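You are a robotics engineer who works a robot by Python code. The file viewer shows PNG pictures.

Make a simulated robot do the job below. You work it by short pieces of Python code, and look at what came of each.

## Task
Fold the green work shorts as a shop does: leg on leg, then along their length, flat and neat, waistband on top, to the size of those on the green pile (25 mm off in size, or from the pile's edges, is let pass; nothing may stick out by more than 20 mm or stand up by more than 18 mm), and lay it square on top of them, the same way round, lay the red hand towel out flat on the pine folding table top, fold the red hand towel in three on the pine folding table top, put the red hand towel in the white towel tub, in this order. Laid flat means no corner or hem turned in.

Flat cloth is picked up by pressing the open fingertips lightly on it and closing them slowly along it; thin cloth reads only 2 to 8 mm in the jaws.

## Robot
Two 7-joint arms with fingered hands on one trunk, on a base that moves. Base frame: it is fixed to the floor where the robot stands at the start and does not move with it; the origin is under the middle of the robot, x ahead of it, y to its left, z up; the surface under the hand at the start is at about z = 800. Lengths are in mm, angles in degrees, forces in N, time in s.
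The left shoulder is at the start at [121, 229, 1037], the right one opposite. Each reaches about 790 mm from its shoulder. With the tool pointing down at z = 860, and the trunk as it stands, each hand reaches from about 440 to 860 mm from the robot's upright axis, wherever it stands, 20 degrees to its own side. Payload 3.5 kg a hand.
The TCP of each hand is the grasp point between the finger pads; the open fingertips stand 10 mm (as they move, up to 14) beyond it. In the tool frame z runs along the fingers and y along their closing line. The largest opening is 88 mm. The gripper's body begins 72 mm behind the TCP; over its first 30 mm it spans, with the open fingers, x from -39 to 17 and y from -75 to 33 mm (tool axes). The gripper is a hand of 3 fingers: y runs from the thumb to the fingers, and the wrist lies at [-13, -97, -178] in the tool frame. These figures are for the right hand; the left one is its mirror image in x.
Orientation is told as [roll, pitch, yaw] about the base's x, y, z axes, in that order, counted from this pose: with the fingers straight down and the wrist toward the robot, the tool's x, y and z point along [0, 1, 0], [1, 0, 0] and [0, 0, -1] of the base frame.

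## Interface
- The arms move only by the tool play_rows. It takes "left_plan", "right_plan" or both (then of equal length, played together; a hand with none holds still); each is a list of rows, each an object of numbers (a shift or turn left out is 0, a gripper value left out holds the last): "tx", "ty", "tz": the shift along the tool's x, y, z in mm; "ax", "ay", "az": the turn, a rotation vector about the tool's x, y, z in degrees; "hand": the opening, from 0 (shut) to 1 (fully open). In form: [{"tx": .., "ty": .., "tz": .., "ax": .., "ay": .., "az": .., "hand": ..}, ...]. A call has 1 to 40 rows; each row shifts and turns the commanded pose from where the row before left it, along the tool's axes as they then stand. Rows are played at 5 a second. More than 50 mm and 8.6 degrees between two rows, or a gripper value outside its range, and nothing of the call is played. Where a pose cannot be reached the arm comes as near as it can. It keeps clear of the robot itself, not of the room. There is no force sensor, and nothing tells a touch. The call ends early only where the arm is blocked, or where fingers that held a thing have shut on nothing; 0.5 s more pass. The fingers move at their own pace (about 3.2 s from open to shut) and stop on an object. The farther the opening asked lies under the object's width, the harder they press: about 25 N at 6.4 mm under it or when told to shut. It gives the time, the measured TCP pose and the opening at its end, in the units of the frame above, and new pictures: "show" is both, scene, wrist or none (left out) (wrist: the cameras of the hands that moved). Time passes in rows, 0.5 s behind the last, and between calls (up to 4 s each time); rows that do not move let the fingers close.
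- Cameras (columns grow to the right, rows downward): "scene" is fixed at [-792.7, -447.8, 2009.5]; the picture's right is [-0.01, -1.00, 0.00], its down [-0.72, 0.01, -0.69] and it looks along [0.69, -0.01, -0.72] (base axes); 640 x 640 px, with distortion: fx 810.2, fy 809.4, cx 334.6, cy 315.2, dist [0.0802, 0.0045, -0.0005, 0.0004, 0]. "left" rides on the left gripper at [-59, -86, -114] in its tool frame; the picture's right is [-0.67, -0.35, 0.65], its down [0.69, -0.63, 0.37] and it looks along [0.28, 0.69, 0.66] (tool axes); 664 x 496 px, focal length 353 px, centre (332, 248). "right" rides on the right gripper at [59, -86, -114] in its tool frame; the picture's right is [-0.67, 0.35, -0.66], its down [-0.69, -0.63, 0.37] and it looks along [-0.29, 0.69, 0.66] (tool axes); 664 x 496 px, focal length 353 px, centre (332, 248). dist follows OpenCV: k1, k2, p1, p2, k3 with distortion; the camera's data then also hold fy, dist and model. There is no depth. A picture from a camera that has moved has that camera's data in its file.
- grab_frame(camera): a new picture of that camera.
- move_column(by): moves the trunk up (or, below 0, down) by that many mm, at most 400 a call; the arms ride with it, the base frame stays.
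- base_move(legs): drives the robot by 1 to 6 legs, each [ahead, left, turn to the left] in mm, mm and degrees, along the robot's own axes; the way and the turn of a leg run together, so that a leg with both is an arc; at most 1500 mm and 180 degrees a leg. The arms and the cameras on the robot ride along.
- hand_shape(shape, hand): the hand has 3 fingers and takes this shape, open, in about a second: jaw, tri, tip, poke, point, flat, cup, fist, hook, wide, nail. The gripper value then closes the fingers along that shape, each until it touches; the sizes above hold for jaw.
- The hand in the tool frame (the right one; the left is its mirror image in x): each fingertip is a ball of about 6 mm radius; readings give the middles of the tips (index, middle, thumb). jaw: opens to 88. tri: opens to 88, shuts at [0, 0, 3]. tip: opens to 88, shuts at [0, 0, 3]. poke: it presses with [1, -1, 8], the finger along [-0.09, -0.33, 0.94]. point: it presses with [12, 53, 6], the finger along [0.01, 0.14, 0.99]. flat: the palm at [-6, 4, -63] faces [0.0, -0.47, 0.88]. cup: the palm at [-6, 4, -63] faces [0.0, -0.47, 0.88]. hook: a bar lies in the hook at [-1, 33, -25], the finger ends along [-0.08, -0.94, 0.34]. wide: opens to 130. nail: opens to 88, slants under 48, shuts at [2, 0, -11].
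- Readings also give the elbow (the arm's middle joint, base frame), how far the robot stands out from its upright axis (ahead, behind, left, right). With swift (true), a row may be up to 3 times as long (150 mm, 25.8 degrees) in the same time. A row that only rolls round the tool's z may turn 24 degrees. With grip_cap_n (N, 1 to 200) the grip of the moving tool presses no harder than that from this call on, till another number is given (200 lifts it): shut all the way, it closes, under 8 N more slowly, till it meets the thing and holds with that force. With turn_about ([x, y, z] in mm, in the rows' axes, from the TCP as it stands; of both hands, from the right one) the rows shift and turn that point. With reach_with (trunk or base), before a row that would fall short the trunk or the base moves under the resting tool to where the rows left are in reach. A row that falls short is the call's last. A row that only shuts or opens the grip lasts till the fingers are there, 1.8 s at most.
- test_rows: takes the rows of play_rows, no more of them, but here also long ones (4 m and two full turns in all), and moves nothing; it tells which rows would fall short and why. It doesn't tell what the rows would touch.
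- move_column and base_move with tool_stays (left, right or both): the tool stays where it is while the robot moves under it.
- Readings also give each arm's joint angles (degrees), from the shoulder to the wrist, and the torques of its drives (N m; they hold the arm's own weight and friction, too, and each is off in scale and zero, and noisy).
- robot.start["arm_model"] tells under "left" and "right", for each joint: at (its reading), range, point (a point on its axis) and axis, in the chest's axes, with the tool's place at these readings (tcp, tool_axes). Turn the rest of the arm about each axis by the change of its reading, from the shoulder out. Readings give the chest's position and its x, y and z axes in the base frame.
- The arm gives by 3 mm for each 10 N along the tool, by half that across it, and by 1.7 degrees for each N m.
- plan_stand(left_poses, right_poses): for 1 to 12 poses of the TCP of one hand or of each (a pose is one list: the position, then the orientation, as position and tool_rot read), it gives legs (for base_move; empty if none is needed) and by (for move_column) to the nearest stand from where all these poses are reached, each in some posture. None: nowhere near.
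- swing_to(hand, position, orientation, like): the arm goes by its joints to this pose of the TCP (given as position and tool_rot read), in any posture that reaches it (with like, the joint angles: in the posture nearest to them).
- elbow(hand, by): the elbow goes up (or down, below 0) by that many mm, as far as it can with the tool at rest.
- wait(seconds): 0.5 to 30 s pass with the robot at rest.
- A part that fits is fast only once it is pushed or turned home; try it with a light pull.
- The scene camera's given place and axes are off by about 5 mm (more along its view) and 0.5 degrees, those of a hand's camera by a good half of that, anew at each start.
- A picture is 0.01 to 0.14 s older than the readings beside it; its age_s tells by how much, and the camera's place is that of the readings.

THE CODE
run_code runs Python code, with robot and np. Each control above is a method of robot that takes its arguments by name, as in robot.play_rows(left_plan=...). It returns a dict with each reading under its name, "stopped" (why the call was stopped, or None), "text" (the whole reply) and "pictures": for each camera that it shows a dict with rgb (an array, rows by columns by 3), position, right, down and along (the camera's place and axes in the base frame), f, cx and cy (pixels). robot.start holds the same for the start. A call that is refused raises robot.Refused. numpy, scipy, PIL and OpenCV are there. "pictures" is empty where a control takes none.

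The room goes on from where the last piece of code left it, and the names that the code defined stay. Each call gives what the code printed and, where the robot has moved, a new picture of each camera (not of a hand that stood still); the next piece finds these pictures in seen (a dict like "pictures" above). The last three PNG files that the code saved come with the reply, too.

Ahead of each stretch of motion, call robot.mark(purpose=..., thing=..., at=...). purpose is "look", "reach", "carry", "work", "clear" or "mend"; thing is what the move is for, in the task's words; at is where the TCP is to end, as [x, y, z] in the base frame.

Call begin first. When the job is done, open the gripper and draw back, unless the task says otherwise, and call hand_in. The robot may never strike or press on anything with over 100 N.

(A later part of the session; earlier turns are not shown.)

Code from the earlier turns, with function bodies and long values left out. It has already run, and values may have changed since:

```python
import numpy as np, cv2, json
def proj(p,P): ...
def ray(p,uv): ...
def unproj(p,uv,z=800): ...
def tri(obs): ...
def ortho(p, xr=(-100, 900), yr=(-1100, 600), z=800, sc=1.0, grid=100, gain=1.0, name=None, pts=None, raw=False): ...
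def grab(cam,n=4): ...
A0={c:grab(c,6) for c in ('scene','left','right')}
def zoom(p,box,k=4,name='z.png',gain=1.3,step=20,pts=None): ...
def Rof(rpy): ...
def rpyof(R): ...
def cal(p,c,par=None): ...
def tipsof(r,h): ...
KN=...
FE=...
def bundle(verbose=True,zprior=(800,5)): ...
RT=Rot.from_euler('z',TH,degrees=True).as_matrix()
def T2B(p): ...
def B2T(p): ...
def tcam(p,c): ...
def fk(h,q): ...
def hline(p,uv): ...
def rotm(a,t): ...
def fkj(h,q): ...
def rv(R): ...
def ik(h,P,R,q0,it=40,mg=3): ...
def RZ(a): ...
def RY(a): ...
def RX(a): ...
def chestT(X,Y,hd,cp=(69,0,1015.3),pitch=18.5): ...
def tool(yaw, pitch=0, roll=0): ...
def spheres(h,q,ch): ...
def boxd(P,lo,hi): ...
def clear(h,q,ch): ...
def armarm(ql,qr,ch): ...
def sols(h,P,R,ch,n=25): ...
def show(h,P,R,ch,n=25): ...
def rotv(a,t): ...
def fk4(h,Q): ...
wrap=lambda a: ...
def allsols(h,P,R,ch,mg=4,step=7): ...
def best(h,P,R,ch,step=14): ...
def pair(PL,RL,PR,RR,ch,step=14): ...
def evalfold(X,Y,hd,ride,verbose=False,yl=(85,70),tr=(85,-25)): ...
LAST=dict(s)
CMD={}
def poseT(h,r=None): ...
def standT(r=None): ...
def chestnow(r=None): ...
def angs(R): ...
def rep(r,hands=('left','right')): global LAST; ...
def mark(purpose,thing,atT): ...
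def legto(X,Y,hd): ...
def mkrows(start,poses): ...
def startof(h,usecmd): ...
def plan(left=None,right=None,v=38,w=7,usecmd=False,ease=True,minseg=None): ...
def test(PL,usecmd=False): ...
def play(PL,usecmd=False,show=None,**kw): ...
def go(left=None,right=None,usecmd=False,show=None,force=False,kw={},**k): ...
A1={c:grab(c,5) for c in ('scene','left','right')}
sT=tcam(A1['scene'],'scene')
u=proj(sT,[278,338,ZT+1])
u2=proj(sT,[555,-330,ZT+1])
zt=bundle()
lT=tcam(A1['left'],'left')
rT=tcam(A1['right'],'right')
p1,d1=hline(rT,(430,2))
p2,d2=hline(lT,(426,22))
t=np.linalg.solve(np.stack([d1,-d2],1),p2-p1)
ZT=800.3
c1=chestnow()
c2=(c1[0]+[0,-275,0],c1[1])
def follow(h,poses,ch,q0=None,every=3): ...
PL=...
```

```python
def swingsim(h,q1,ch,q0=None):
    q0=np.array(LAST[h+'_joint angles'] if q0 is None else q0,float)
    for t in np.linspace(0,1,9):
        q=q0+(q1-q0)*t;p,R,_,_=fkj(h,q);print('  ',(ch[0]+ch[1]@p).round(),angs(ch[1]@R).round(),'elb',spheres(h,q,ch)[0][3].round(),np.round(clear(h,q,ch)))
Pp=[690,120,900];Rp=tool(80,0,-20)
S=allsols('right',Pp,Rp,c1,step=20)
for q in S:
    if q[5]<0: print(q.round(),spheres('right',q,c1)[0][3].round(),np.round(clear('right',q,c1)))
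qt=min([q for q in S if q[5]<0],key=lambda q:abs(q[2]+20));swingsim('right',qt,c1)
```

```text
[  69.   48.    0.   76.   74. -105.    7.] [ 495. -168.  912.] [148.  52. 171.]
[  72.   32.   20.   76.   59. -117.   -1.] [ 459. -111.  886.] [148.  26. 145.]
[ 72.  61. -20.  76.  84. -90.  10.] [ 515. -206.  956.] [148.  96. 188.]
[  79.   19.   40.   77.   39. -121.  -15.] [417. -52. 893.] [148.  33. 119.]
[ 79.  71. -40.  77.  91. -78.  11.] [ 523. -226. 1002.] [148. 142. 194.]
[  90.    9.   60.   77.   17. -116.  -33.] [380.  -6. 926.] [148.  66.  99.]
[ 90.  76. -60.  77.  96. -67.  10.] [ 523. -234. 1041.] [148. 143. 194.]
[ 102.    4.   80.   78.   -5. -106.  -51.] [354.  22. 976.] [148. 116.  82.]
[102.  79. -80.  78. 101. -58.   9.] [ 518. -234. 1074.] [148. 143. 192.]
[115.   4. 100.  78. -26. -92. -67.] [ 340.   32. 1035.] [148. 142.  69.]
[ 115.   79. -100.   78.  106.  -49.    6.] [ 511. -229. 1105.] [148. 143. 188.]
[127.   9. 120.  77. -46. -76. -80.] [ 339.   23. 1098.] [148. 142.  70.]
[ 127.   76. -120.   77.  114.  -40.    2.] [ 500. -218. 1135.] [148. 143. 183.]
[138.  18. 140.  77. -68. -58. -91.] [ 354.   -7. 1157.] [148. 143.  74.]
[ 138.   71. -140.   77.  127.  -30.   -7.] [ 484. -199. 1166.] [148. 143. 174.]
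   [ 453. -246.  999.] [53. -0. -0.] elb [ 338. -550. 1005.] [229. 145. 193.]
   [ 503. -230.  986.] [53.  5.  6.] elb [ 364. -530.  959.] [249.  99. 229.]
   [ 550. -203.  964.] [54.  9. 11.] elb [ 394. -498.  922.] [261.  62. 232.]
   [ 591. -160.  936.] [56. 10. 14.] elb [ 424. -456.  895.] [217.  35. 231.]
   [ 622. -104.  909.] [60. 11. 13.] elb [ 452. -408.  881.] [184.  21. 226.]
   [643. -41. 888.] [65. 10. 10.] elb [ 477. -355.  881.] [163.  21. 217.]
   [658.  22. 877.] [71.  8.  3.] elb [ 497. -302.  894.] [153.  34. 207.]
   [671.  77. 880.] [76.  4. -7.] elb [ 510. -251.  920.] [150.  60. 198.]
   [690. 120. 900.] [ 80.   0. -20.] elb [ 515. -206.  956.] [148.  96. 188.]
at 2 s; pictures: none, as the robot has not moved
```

```python
for Pp in([690,120,900],[670,90,940]):
  S=allsols('right',Pp,Rp,c1,step=20)
  for tq in(-60,-100):
    qt=min([q for q in S if q[5]<0],key=lambda q:abs(q[2]-tq));print(Pp,qt.round());swingsim('right',qt,c1)
```

```text
[690, 120, 900] [ 90.  76. -60.  77.  96. -67.  10.]
   [ 453. -246.  999.] [53. -0. -0.] elb [ 338. -550. 1005.] [229. 145. 193.]
   [ 490. -205.  978.] [57.  4. 11.] elb [ 376. -522.  959.] [257.  99. 226.]
   [ 522. -151.  954.] [61.  7. 18.] elb [ 415. -481.  928.] [274.  68. 236.]
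   [544. -86. 929.] [66.  8. 22.] elb [ 450. -433.  912.] [242.  52. 235.]
   [559. -18. 906.] [71.  8. 21.] elb [ 480. -381.  914.] [218.  54. 230.]
   [572.  42. 887.] [75.  7. 16.] elb [ 502. -332.  930.] [207.  70. 221.]
   [594.  88. 875.] [79.  5.  7.] elb [ 517. -289.  959.] [203.  99. 213.]
   [633. 116. 876.] [81.  3. -6.] elb [ 523. -255.  997.] [184. 120. 204.]
   [690. 120. 900.] [ 80.   0. -20.] elb [ 523. -234. 1041.] [148. 143. 194.]
[690, 120, 900] [ 115.   79. -100.   78.  106.  -49.    6.]
   [ 453. -246.  999.] [53. -0. -0.] elb [ 338. -550. 1005.] [229. 145. 193.]
   [ 479. -188.  969.] [60.  4. 15.] elb [ 384. -515.  952.] [264.  92. 220.]
   [ 494. -112.  943.] [67.  6. 26.] elb [ 429. -463.  920.] [277.  60. 234.]
   [496. -31. 918.] [74.  8. 30.] elb [ 468. -403.  911.] [247.  51. 233.]
   [492.  44. 894.] [80.  7. 29.] elb [ 498. -343.  924.] [240.  64. 223.]
   [497. 102. 870.] [84.  5. 22.] elb [ 516. -291.  956.] [242.  96. 213.]
   [530. 137. 853.] [86.  2. 11.] elb [ 524. -253. 1001.] [216.  92. 203.]
   [597. 144. 859.] [84.  0. -3.] elb [ 521. -232. 1053.] [206. 103. 193.]
   [690. 120. 900.] [ 80.   0. -20.] elb [ 511. -229. 1105.] [148. 143. 188.]
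[670, 90, 940] [ 92.  84. -60.  86. 101. -71.  14.]
   [ 453. -246.  999.] [53. -0. -0.] elb [ 338. -550. 1005.] [229. 145. 193.]
   [ 483. -201.  978.] [58.  3. 10.] elb [ 380. -520.  962.] [259. 102. 218.]
   [ 507. -144.  958.] [64.  6. 16.] elb [ 421. -478.  935.] [289.  75. 231.]
   [523. -80. 941.] [70.  7. 18.] elb [ 457. -430.  926.] [262.  66. 238.]
   [534. -18. 927.] [75.  7. 16.] elb [ 486. -382.  934.] [243.  74. 233.]
   [548.  35. 916.] [80.  6. 11.] elb [ 506. -338.  955.] [235.  95. 226.]
   [573.  73. 911.] [82.  4.  3.] elb [ 518. -303.  987.] [229. 127. 218.]
   [614.  93. 918.] [82.  2. -8.] elb [ 522. -279. 1025.] [206. 152. 210.]
   [670.  90. 940.] [ 80.   0. -20.] elb [ 519. -267. 1065.] [168. 157. 204.]
[670, 90, 940] [ 120.   86. -100.   87.  107.  -55.   10.]
   [ 453. -246.  999.] [53. -0. -0.] elb [ 338. -550. 1005.] [229. 145. 193.]
   [ 474. -184.  970.] [61.  3. 14.] elb [ 388. -512.  954.] [267.  94. 213.]
   [ 483. -108.  949.] [70.  6. 22.] elb [ 436. -458.  927.] [291.  67. 219.]
   [480. -30. 932.] [78.  7. 25.] elb [ 475. -398.  925.] [268.  65. 224.]
   [476.  37. 916.] [85.  6. 22.] elb [ 503. -342.  946.] [264.  86. 226.]
   [486.  88. 902.] [88.  4. 15.] elb [ 519. -298.  983.] [266. 123. 217.]
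   [522. 116. 895.] [89.  1.  5.] elb [ 523. -270. 1030.] [236. 137. 207.]
   [586. 119. 906.] [86. -0. -7.] elb [ 517. -259. 1079.] [230. 151. 200.]
   [670.  90. 940.] [ 80.   0. -20.] elb [ 505. -266. 1122.] [168. 166. 199.]
at 2 s; pictures: none, as the robot has not moved
```

```python
def swing(h,P,R,like=None):
    k={} if like is None else dict(like=[float(a) for a in like])
    r=robot.swing_to(hand=h,position=[float(a) for a in T2B(P)],orientation=[float(a) for a in rpyof(RT@R)],**k);CMD.pop(h,None);return rep(r,[h])
Pp=[680,100,925];S=allsols('right',Pp,Rp,c1,step=10);qt=min([q for q in S if q[5]<0],key=lambda q:abs(q[2]+55))
mark('reach','green work shorts',[737,186,808])
r=swing('right',Pp,Rp,qt)
A2={'right':grab('right',3)}
```

```text
t 6.2 stopped: None stand [ -42.7 -209.    52.6] chest z 1015.3 out [750.0, 260.0, 290.0, 540.0]
  right [680.2  99.9 924.9] ypr [ 79.8  -0.  -20. ] w 87.8 elb [ 522. -255. 1037.] q [84, 79, -48, 84, 97, -76, 14] tipz [2.1, 3.1, 1.1]
at 6 s; pictures: scene, right
```

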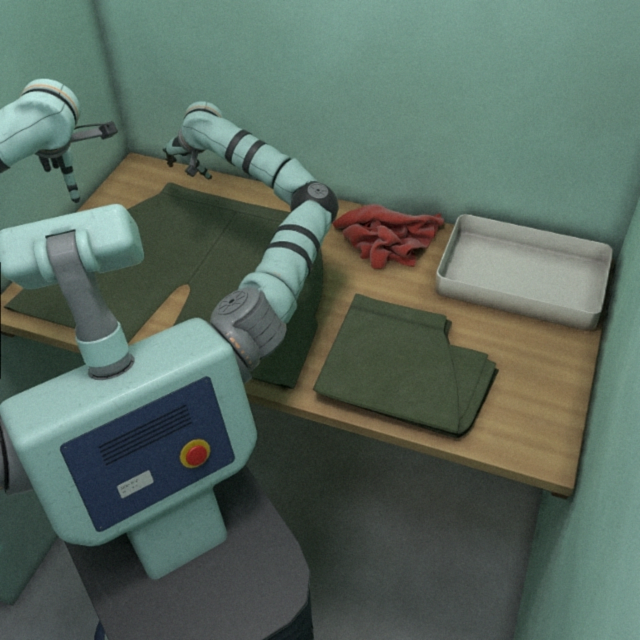

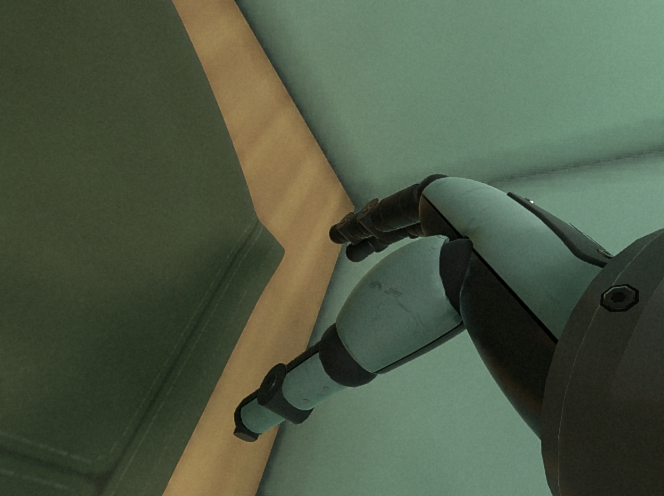

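```python
A2['scene']=grab('scene',10)
sT=tcam(A2['scene'],'scene')
ortho(sT,xr=(220,600),yr=(-700,-280),z=822,sc=3,grid=20,gain=1.8,name='o1.png')
zoom(A2['scene'],(325,190,465,285),10,'z1.png',1.5,step=10)
zoom(A2['right'],(60,160,360,496),4,'z2.png',1.8)
```

```text
at 6 s; pictures: o1.png, z1.png, z2.png
```

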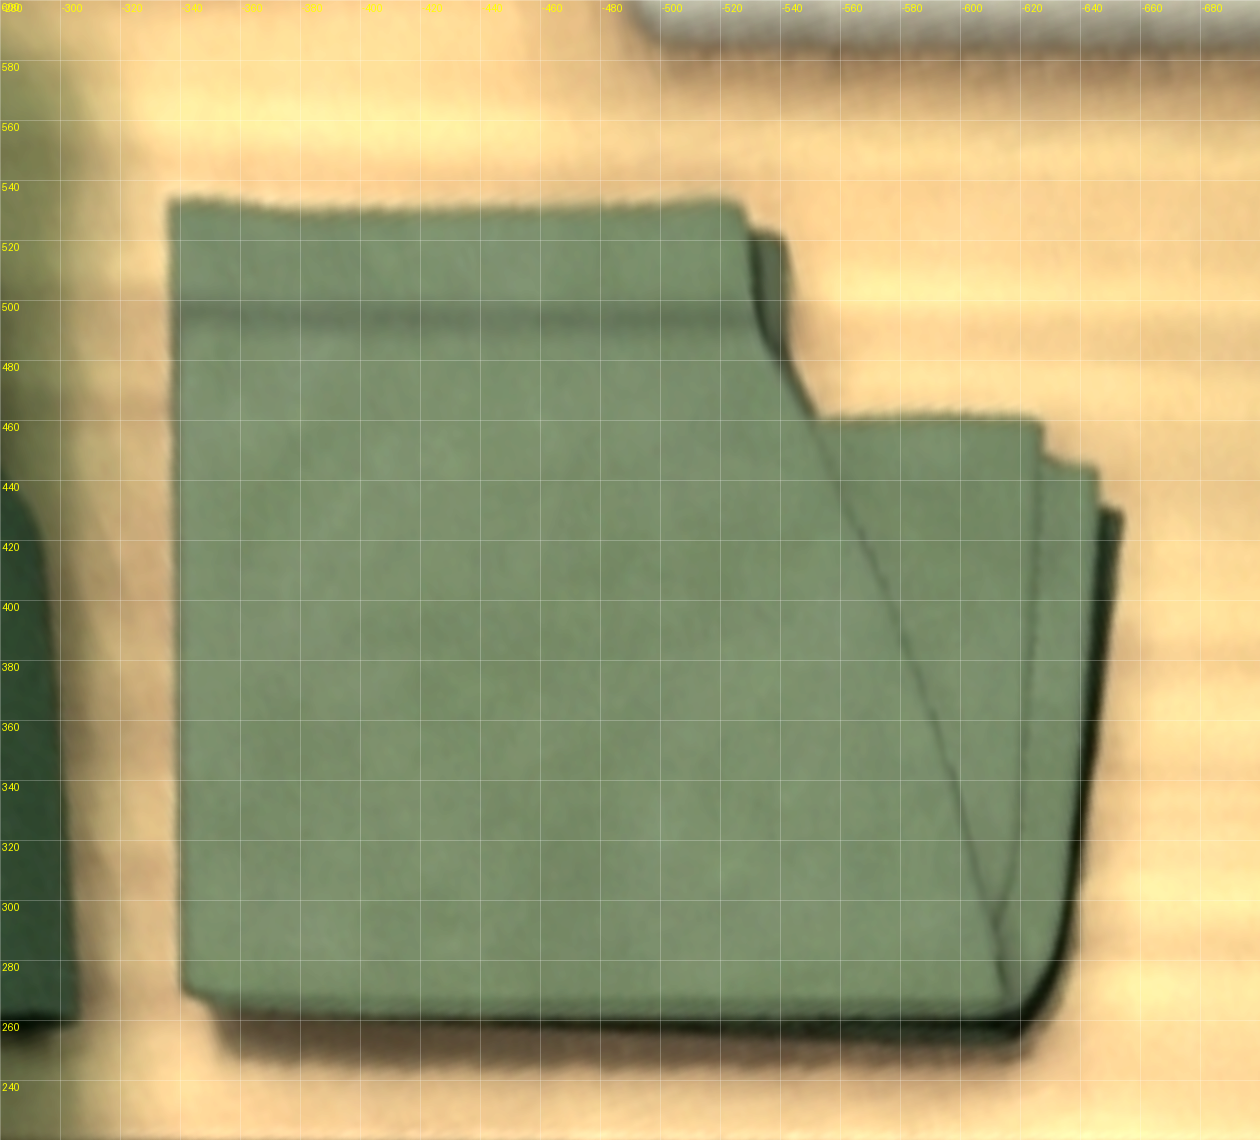

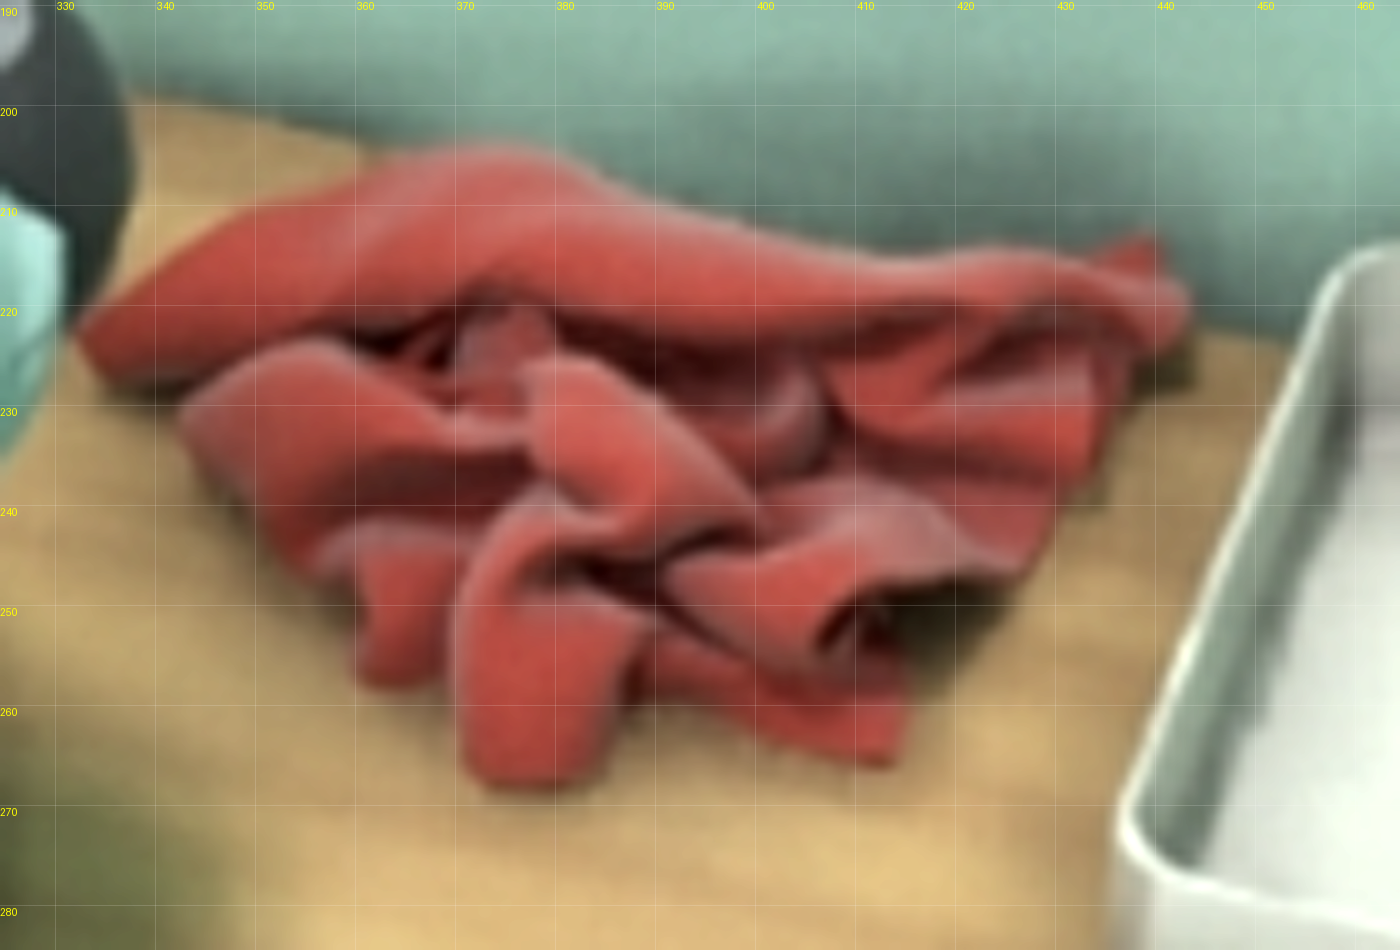

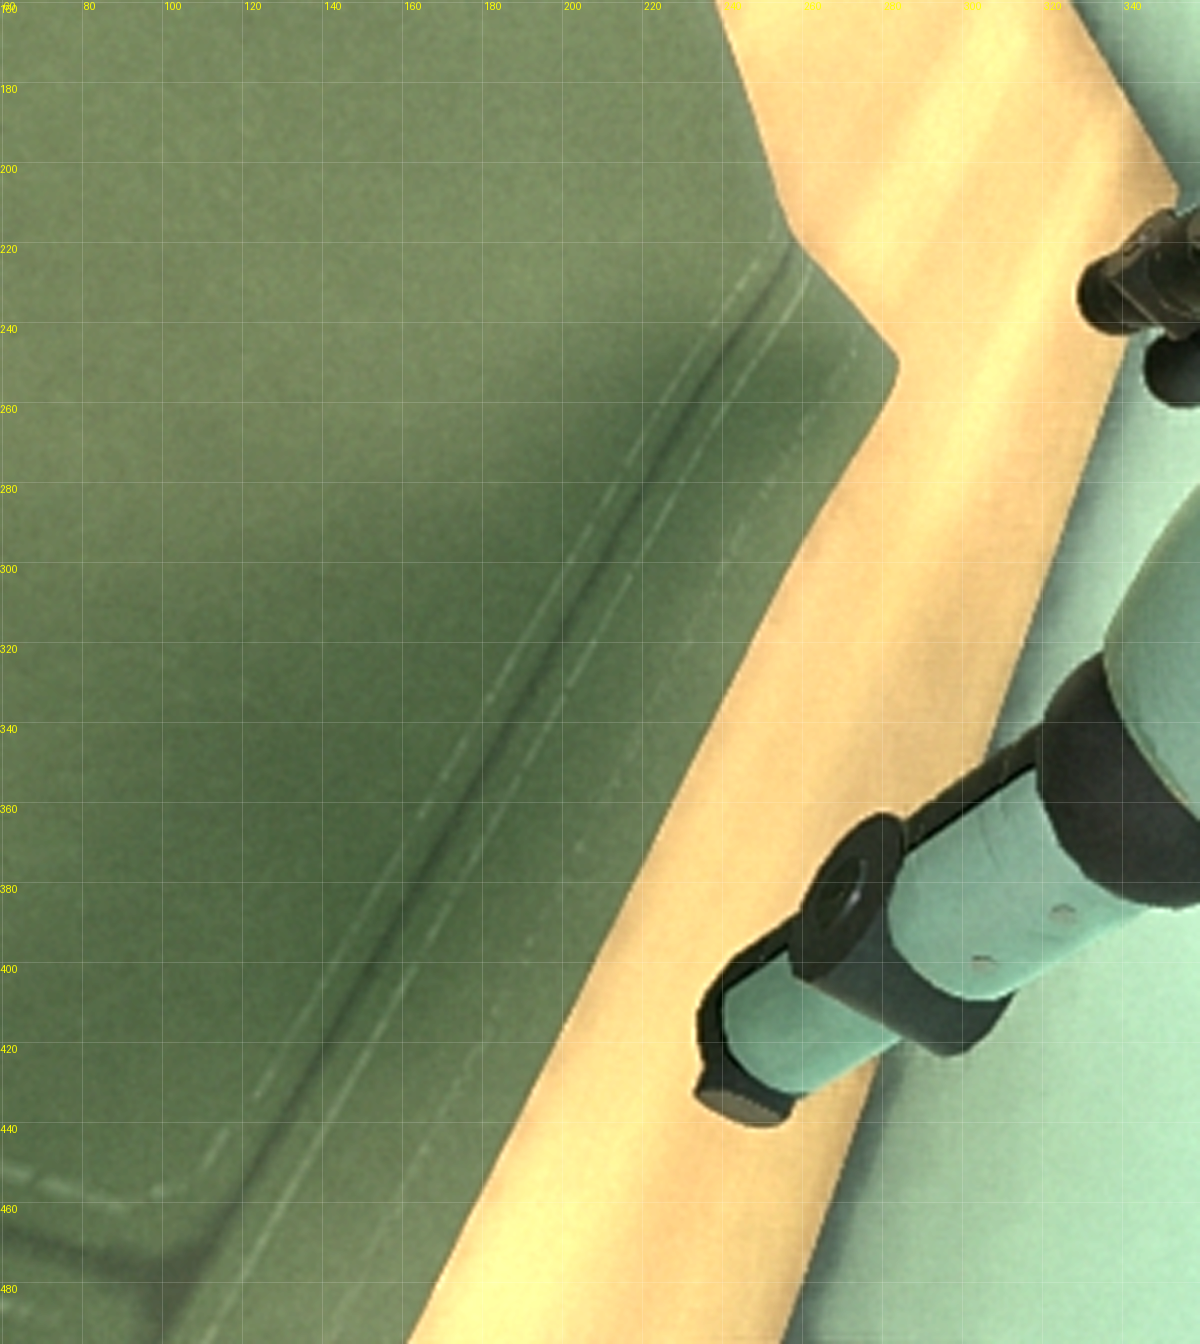

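```python
FE['T'][1].extend([('right',A2['right'],(102,476.5))])
FE['wl'][1].extend([('right',A2['right'],(284.7,249.5))])
FE['wl2'][1].extend([('right',A2['right'],(258.5,219.5))])
FE['tabBL'][1].extend([('right',A2['right'],(354.5,206))])
zt=bundle();print({k:B2T(tri([(cal(p,c),uv) for c,p,uv in FE[k][1]])[0]).round(1) for k in('T','wl','wl2','crotch','hemL')})
mark('reach','green work shorts',[291,305,808])
r=go(left=[([288,215,930],tool(80),.5),([291,303,832],tool(90))],right=[([715,150,885],tool(84,0,-23),.5),([737,182,832],tool(87,0,-25))],show='both')
```

```text
kn scene [ 0.4 -0.4]
kn scene [ 0.3 -0. ]
kn scene [ 0.2 -0.5]
kn left [-0.1 -0.5]
kn left [ 1.1 -0.9]
kn left [-1.9 -0.5]
kn right [-0.1 -0.5]
kn right [-0.2 -1.2]
kn right [ 0.9 -2.7]
crotch [ 438.5 -144.1  800.6] [[0.2, 0.1], [0.2, -0.3], [-0.0, -0.5], [-0.1, 0.3], [0.1, 0.1]]
T [ 672.8 -228.5  802.6] [[-0.1, 0.3], [-0.6, 0.8], [0.2, 0.2], [0.0, 0.3], [0.1, 0.2]]
tabBL [913.9  53.7 799.1] [[-0.1, 0.0], [0.4, 0.3], [0.4, 0.2], [0.5, -0.4], [0.4, 0.1]]
wl [784.7 -57.7 803.7] [[0.1, -0.2], [-0.2, 0.3], [0.2, -0.3], [-0.8, 0.0], [0.1, -0.1]]
wl2 [747.3 -43.9 801.6] [[-0.6, 0.3], [0.5, -0.7], [-0.6, -0.2], [-0.7, -0.2], [0.0, 0.8]]
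notchL [540.  126.1 801.2] [[0.1, -0.1], [0.2, 0.8], [-0.2, -0.7]]
notchR [ 342.7 -414.1  801.3] [[0.1, -0.2], [-0.3, 0.3], [0.1, -0.2]]
pileWR [ 319.1 -677.9  823.5] [[0.1, -0.2], [-0.2, 0.1]]
hemL [369.5 219.8 805.7] [[0.0, 0.0], [-0.0, -0.0]]
pileWL [ 386.7 -498.4  819.8] [[-0.2, 0.4], [0.4, -0.2], [0.1, 0.1]]
{'scene': array([ 4.15, -1.29,  0.85, -0.69, -0.26,  0.1 ]), 'left': array([ 1.4 , -1.52,  2.25, -0.24,  0.1 , -0.02]), 'right': array([ 3.81,  2.99, -3.46, -0.06, -0.09, -0.19])} z 799.3361006908901 1.913478328713702
{'T': array([709.8,  15.5, 803.6]), 'wl': array([756.8, 214.6, 804.1]), 'wl2': array([716.7, 214.5, 802.3]), 'crotch': array([461.4,  15.2, 800.5]), 'hemL': array([271.8, 333.1, 805.7])}
test: ['every row is in reach']
t 10.1 stopped: None stand [ -42.7 -209.    52.6] chest z 1015.6 out [830.0, 260.0, 320.0, 470.0]
  left [289.4 302.8 833.2] ypr [89.9 -0.1 -0.1] w 43.2 elb [   7.  287. 1089.] q [118, 37, -94, 91, 105, -110, 154] tipz [2.8, 2.6, 1.4]
  right [737.1 182.8 831.8] ypr [ 87.   -0.3 -24.8] w 43.2 elb [ 506. -152.  984.] q [85, 56, -48, 50, 88, -61, -16] tipz [3.2, 3.1, 2.3]
  >> ["left joints allow a turn about the tool's z of: [190.0, -50.0]", "right joints allow a turn about the tool's z of: [110.0, -20.0]"]
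   err left [-1.6 -0.2  1.2]
   err right [ 0.1  0.8 -0.2]
at 10 s; pictures: scene, right, left
```

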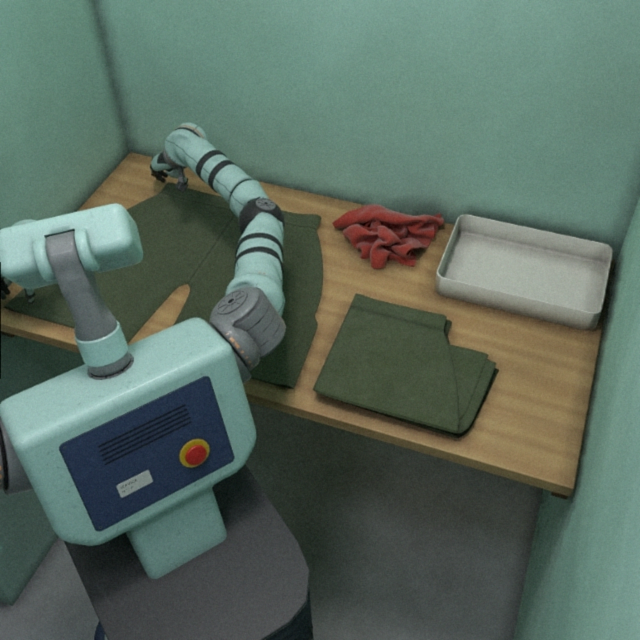

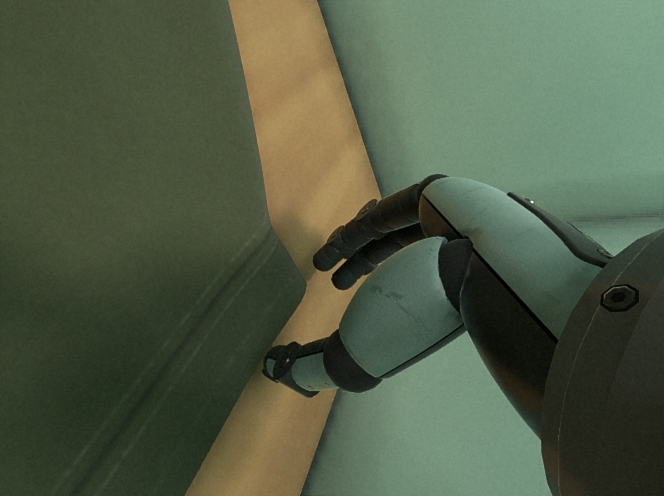

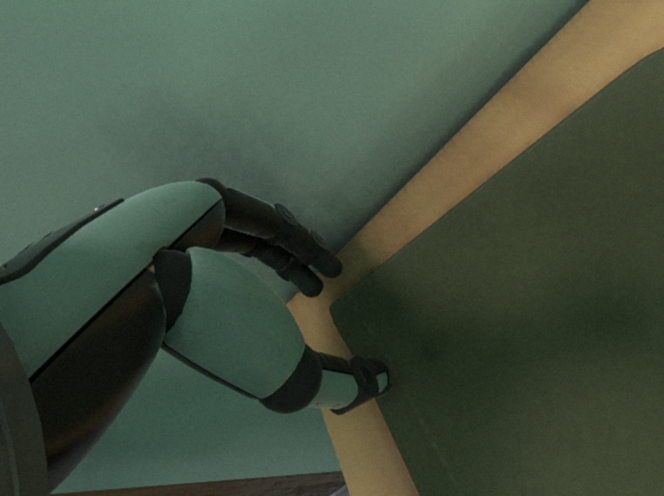

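```python
A3={c:grab(c,4) for c in('left','right')};r3=LAST
for h in('left','right'): print(h,LAST[h+'_fingertips'],B2T(tipsof(LAST,h)).round(1),proj(cal(A3[h],h),tipsof(LAST,h)).round(1))
zoom(A3['left'],(260,220,440,430),6,'z1.png',2.2,step=10,pts=proj(cal(A3['left'],'left'),tipsof(LAST,'left')))
zoom(A3['right'],(220,190,400,400),6,'z2.png',2.0,step=10,pts=proj(cal(A3['right'],'right'),tipsof(LAST,'right')))
```

```text
left [[-4.2, 27.5, 2.8], [9.0, 28.2, 2.6], [0.2, -27.5, 1.4]] [[293.7 330.3 830.4]
 [280.5 331.  830.5]
 [289.2 275.3 831.8]] [[330.2 267.3]
 [311.5 284.1]
 [370.5 372.4]]
right [[5.7, 28.3, 3.2], [-8.2, 28.0, 3.1], [-0.2, -27.6, 2.3]] [[734.8 211.2 826.4]
 [747.3 210.3 832.3]
 [736.8 155.2 829.9]] [[321.6 257.9]
 [340.1 276.9]
 [279.8 360.5]]
at 10 s; pictures: z1.png, z2.png
```

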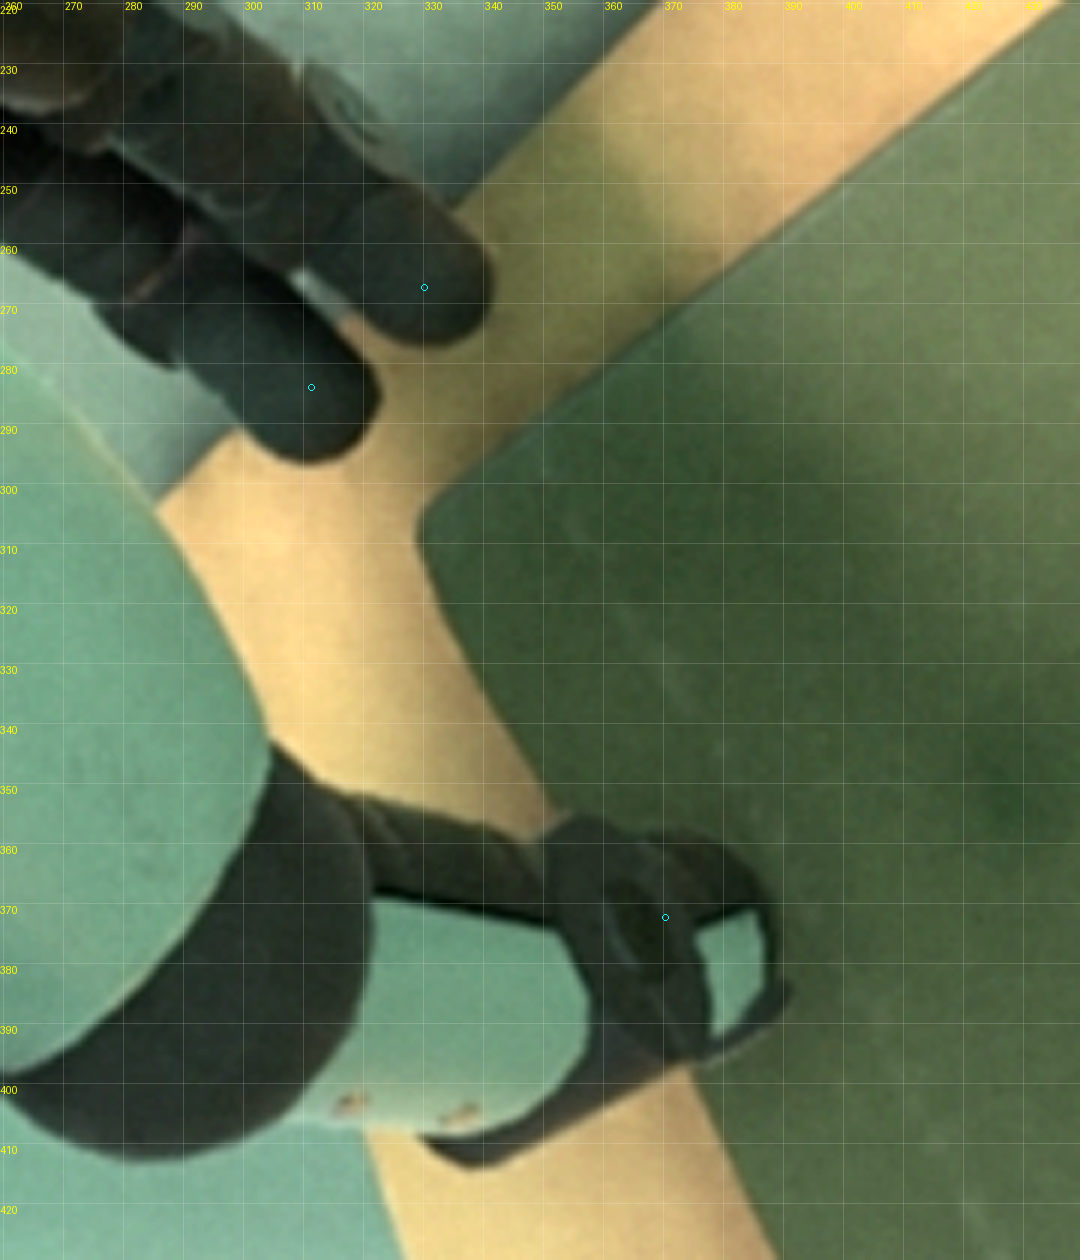

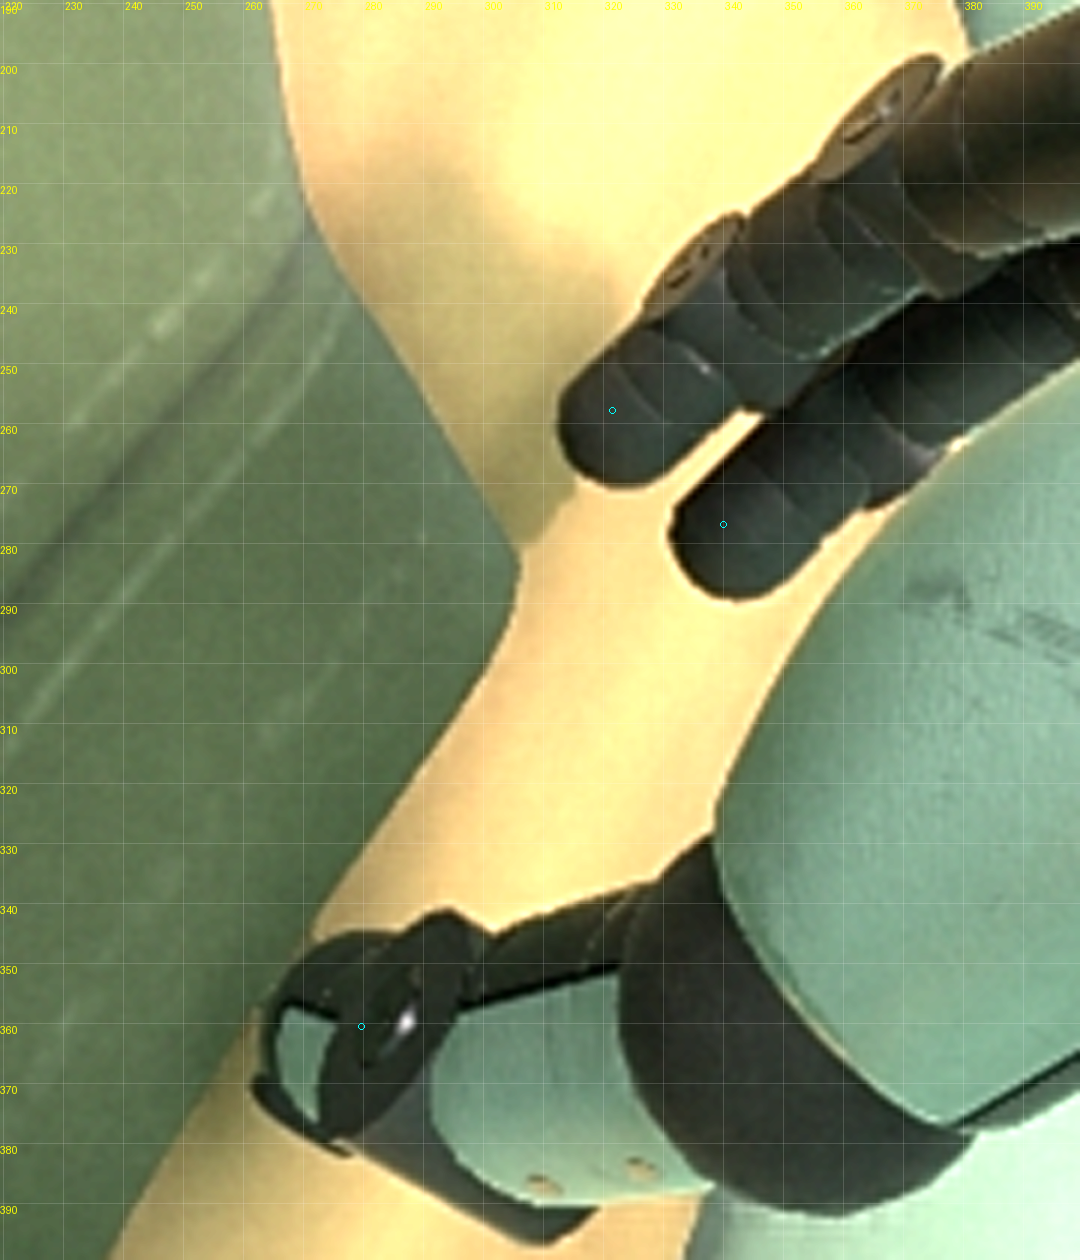

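```python
tl,tr=tipsof(r3,'left'),tipsof(r3,'right')
KN+= [('left',A3['left'],tl[0],(330.5,266),2),('left',A3['left'],tl[1],(311.3,285),2),('right',A3['right'],tr[0],(323.5,260),2),('right',A3['right'],tr[1],(342,278.3),2)]
FE['wl'][1].append(('right',A3['right'],(307,283.5)));FE['wl2'][1].append(('right',A3['right'],(271.3,226)))
FE['hemL'][1].append(('left',A3['left'],(327.5,306.5)))
zt=bundle()
for h,uvs in(('left',[(327.5,306.5),(380,264),(340,335),(375,400)]),('right',[(307,283.5),(271.3,226),(270,346)])):
    for uv in uvs: print(h,unproj(tcam(A3[h],h),uv,zt+3).round(1))
```

```text
kn scene [ 0.4 -0.4]
kn scene [0.6 0.2]
kn scene [ 0.2 -0.4]
kn left [-0.2 -0.7]
kn left [ 1.1 -1.1]
kn left [-2.4 -1.5]
kn right [0.9 0.5]
kn right [ 0.7 -0.3]
kn right [ 2.9 -1.9]
kn left [-0.4  1.1]
kn left [ 0.2 -1.2]
kn right [-0.7 -1.1]
kn right [-0.8 -0.5]
crotch [ 437.7 -144.1  801.9] [[0.3, 0.1], [0.4, -0.3], [0.0, -0.7], [-0.2, 0.3], [0.2, 0.0]]
T [ 671.5 -227.8  804. ] [[-0.2, 0.3], [-0.7, 1.0], [0.0, 0.2], [-0.1, 0.3], [0.2, 0.4]]
tabBL [911.9  53.6 800.6] [[-0.1, 0.1], [0.5, 0.3], [0.3, 0.2], [0.3, -0.1], [0.6, 0.0]]
wl [782.2 -58.3 806.4] [[0.3, -0.3], [-0.1, 0.0], [0.4, -0.7], [-0.6, 0.0], [0.9, 0.1], [-0.6, -0.6]]
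wl2 [745.1 -43.6 803.3] [[-0.8, 0.4], [0.6, -0.5], [-0.8, 0.0], [-0.9, -0.3], [0.2, -0.0], [-0.2, 0.7]]
notchL [539.  125.6 802.6] [[0.2, -0.1], [0.2, 0.8], [-0.3, -0.7]]
notchR [ 342.1 -413.3  802.7] [[0.1, -0.2], [-0.3, 0.5], [0.2, -0.2]]
pileWR [ 319.3 -676.8  824.1] [[0.1, -0.2], [-0.3, 0.1]]
hemL [368.1 218.8 808.2] [[-0.0, -0.1], [-0.3, 0.2], [0.1, 0.1]]
pileWL [ 386.4 -497.5  820.7] [[-0.3, 0.4], [0.4, -0.0], [0.3, 0.1]]
{'scene': array([ 4.53, -1.5 ,  3.03, -0.68, -0.3 ,  0.11]), 'left': array([ 1.51, -1.53,  1.76, -0.27,  0.08, -0.02]), 'right': array([ 2.94,  2.78, -3.83,  0.02,  0.01, -0.23])} z 800.764388330892 1.602293243296135
left [268.2 335.5 803.8]
left [307.5 331.9 803.8]
left [267.9 315.7 803.8]
left [270.5 277.5 803.8]
right [758.5 216.4 803.8]
right [714.4 214.4 803.8]
right [755.7 172.3 803.8]
at 10 s; pictures: none, as the robot has not moved
```

```python
print(LAST['left_joint torques'],LAST['right_joint torques'])
r=go(left=[([290,301,808.3],tool(90,1.4))],right=[([736,181,809.3],tool(87,3.5,-25))],v=8,show='wrist')
print(LAST['left_joint torques'],LAST['right_joint torques'])
for h in('left','right'): print(h,LAST[h+'_fingertips'],B2T(tipsof(LAST,h)).round(1))
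```

```text
[15.37, 4.92, 4.92, -2.37, -0.32, -0.18, -0.14] [14.44, 7.58, 4.33, 1.22, 0.0, 0.26, 0.13]
test: ['every row is in reach']
t 11.4 stopped: None stand [ -42.7 -209.    52.6] chest z 1016.1 out [830.0, 260.0, 320.0, 480.0]
  left [289.5 300.6 811.6] ypr [90.   1.2 -0.1] w 42.8 elb [  14.  285. 1076.] q [116, 35, -95, 91, 102, -109, 156] tipz [2.8, 2.6, 1.4]
  right [735.4 180.5 812.3] ypr [ 86.9   3.8 -25.3] w 42.8 elb [ 509. -169.  968.] q [80, 58, -47, 54, 85, -53, -16] tipz [3.2, 3.1, 2.0]
  >> ["left joints allow a turn about the tool's z of: [190.0, -40.0]", "right joints allow a turn about the tool's z of: [110.0, -20.0]"]
   err left [-0.5 -0.4  3.3]
   err right [-0.6 -0.5  3. ]
[11.4, 3.93, 3.19, -1.36, 0.25, 0.25, -0.23] [11.77, 7.03, 3.38, 0.3, 0.02, -0.07, 0.13]
left [[-4.2, 27.5, 2.8], [9.0, 28.2, 2.6], [0.2, -27.5, 1.4]] [[293.7 328.1 809.4]
 [280.5 328.8 809.6]
 [289.3 273.1 809.6]]
right [[5.7, 28.3, 3.2], [-8.2, 28.0, 3.1], [-0.7, -27.8, 2.0]] [[733.2 209.2 808.9]
 [745.7 207.8 814.9]
 [735.4 152.8 809. ]]
at 11 s; pictures: scene, right, left
```

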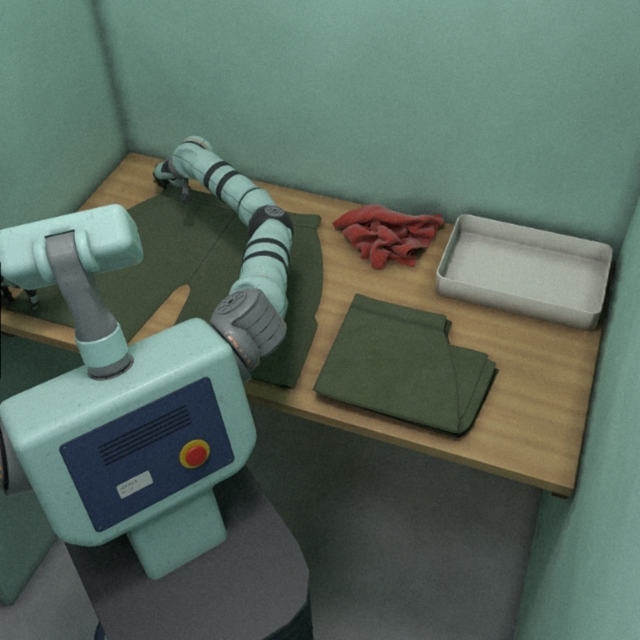

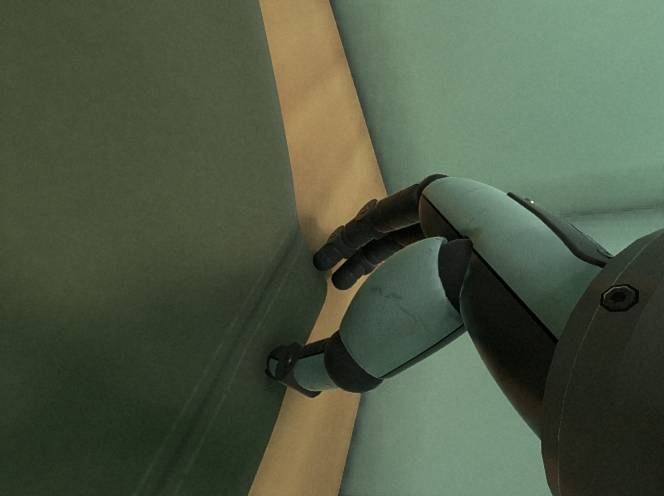

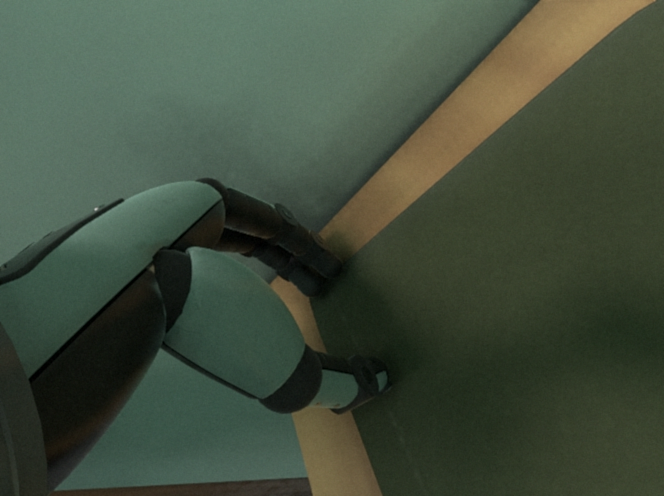

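```python
def grip(show='wrist',**hs):
    # hs: hand -> list of openings
    n=max(len(v) for v in hs.values())
    r=robot.play_rows(**{h+'_plan':[{'hand':float(g)} for g in list(v)+[v[-1]]*(n-len(v))] for h,v in hs.items()},show=show);return rep(r,list(hs))
mark('work','green work shorts',[290,301,810])
seq=[.44,.39,.34,.29,.24,.19,.14,.07,0,0]
r=grip(left=seq,right=seq)
print(LAST['left_joint torques'],LAST['right_joint torques'])
for h in('left','right'): print(h,LAST[h+'_fingertips'],B2T(tipsof(LAST,h)).round(1))
```

```text
t 15.2 stopped: None stand [ -42.7 -209.    52.6] chest z 1015.8 out [820.0, 260.0, 320.0, 480.0]
  left [289.3 301.2 810.6] ypr [90.   1.4  0. ] w 6.8 elb [  14.  285. 1076.] q [116, 35, -95, 91, 102, -109, 156] tipz [1.9, 0.4, -1.1]
  right [735.6 181.  811.3] ypr [ 87.    3.8 -25.3] w 9.4 elb [ 509. -169.  967.] q [80, 58, -47, 54, 85, -53, -16] tipz [3.0, 2.4, -1.9]
  >> ["left joints allow a turn about the tool's z of: [190.0, -40.0]", "right joints allow a turn about the tool's z of: [110.0, -20.0]"]
[13.55, 3.73, 4.16, -1.79, 0.11, 0.18, -0.14] [12.29, 6.23, 3.45, 0.7, 0.05, -0.13, 0.16]
left [[-13.9, 7.3, 1.9], [8.7, 6.8, 0.4], [-3.8, -1.9, -1.1]] [[303.2 308.6 808.9]
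 [280.6 308.  810.4]
 [293.1 299.3 811.7]]
right [[5.0, 9.7, 3.0], [-8.9, 8.6, 2.4], [0.1, -1.2, -1.9]] [[732.9 191.1 807.1]
 [745.1 189.  813.5]
 [734.7 179.7 812.9]]
at 16 s; pictures: scene, right, left
```

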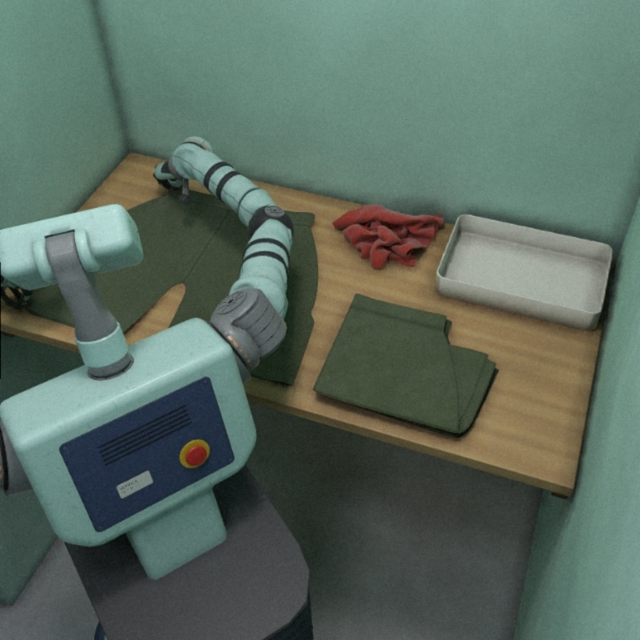

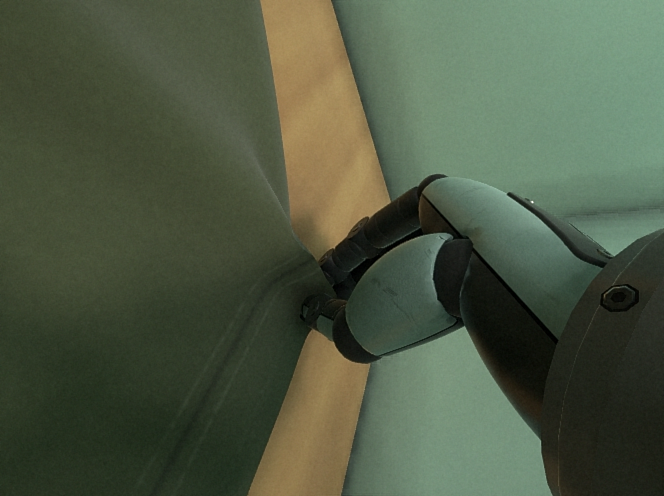

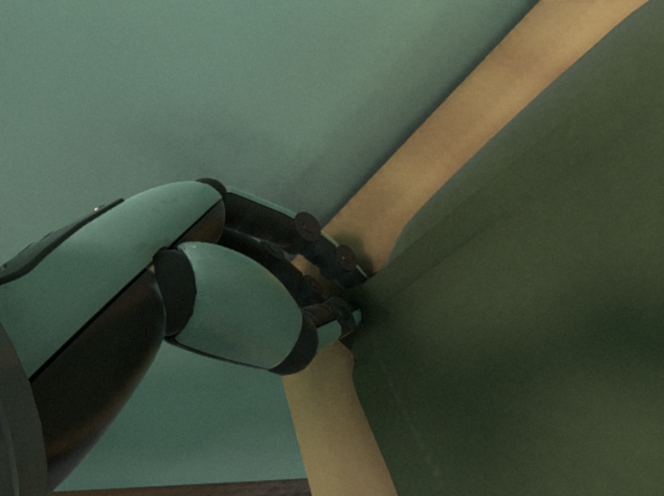

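```python
A4={c:grab(c,4) for c in('scene','left','right')}
ortho(tcam(A4['scene'],'scene'),xr=(220,860),yr=(-400,400),z=803,sc=1.8,grid=50,gain=1.6,name='o1.png')
zoom(A4['left'],(260,200,460,400),5,'z1.png',2.4,step=0)
zoom(A4['right'],(220,180,420,380),5,'z2.png',2.2,step=0)
```

```text
at 16 s; pictures: o1.png, z1.png, z2.png
```

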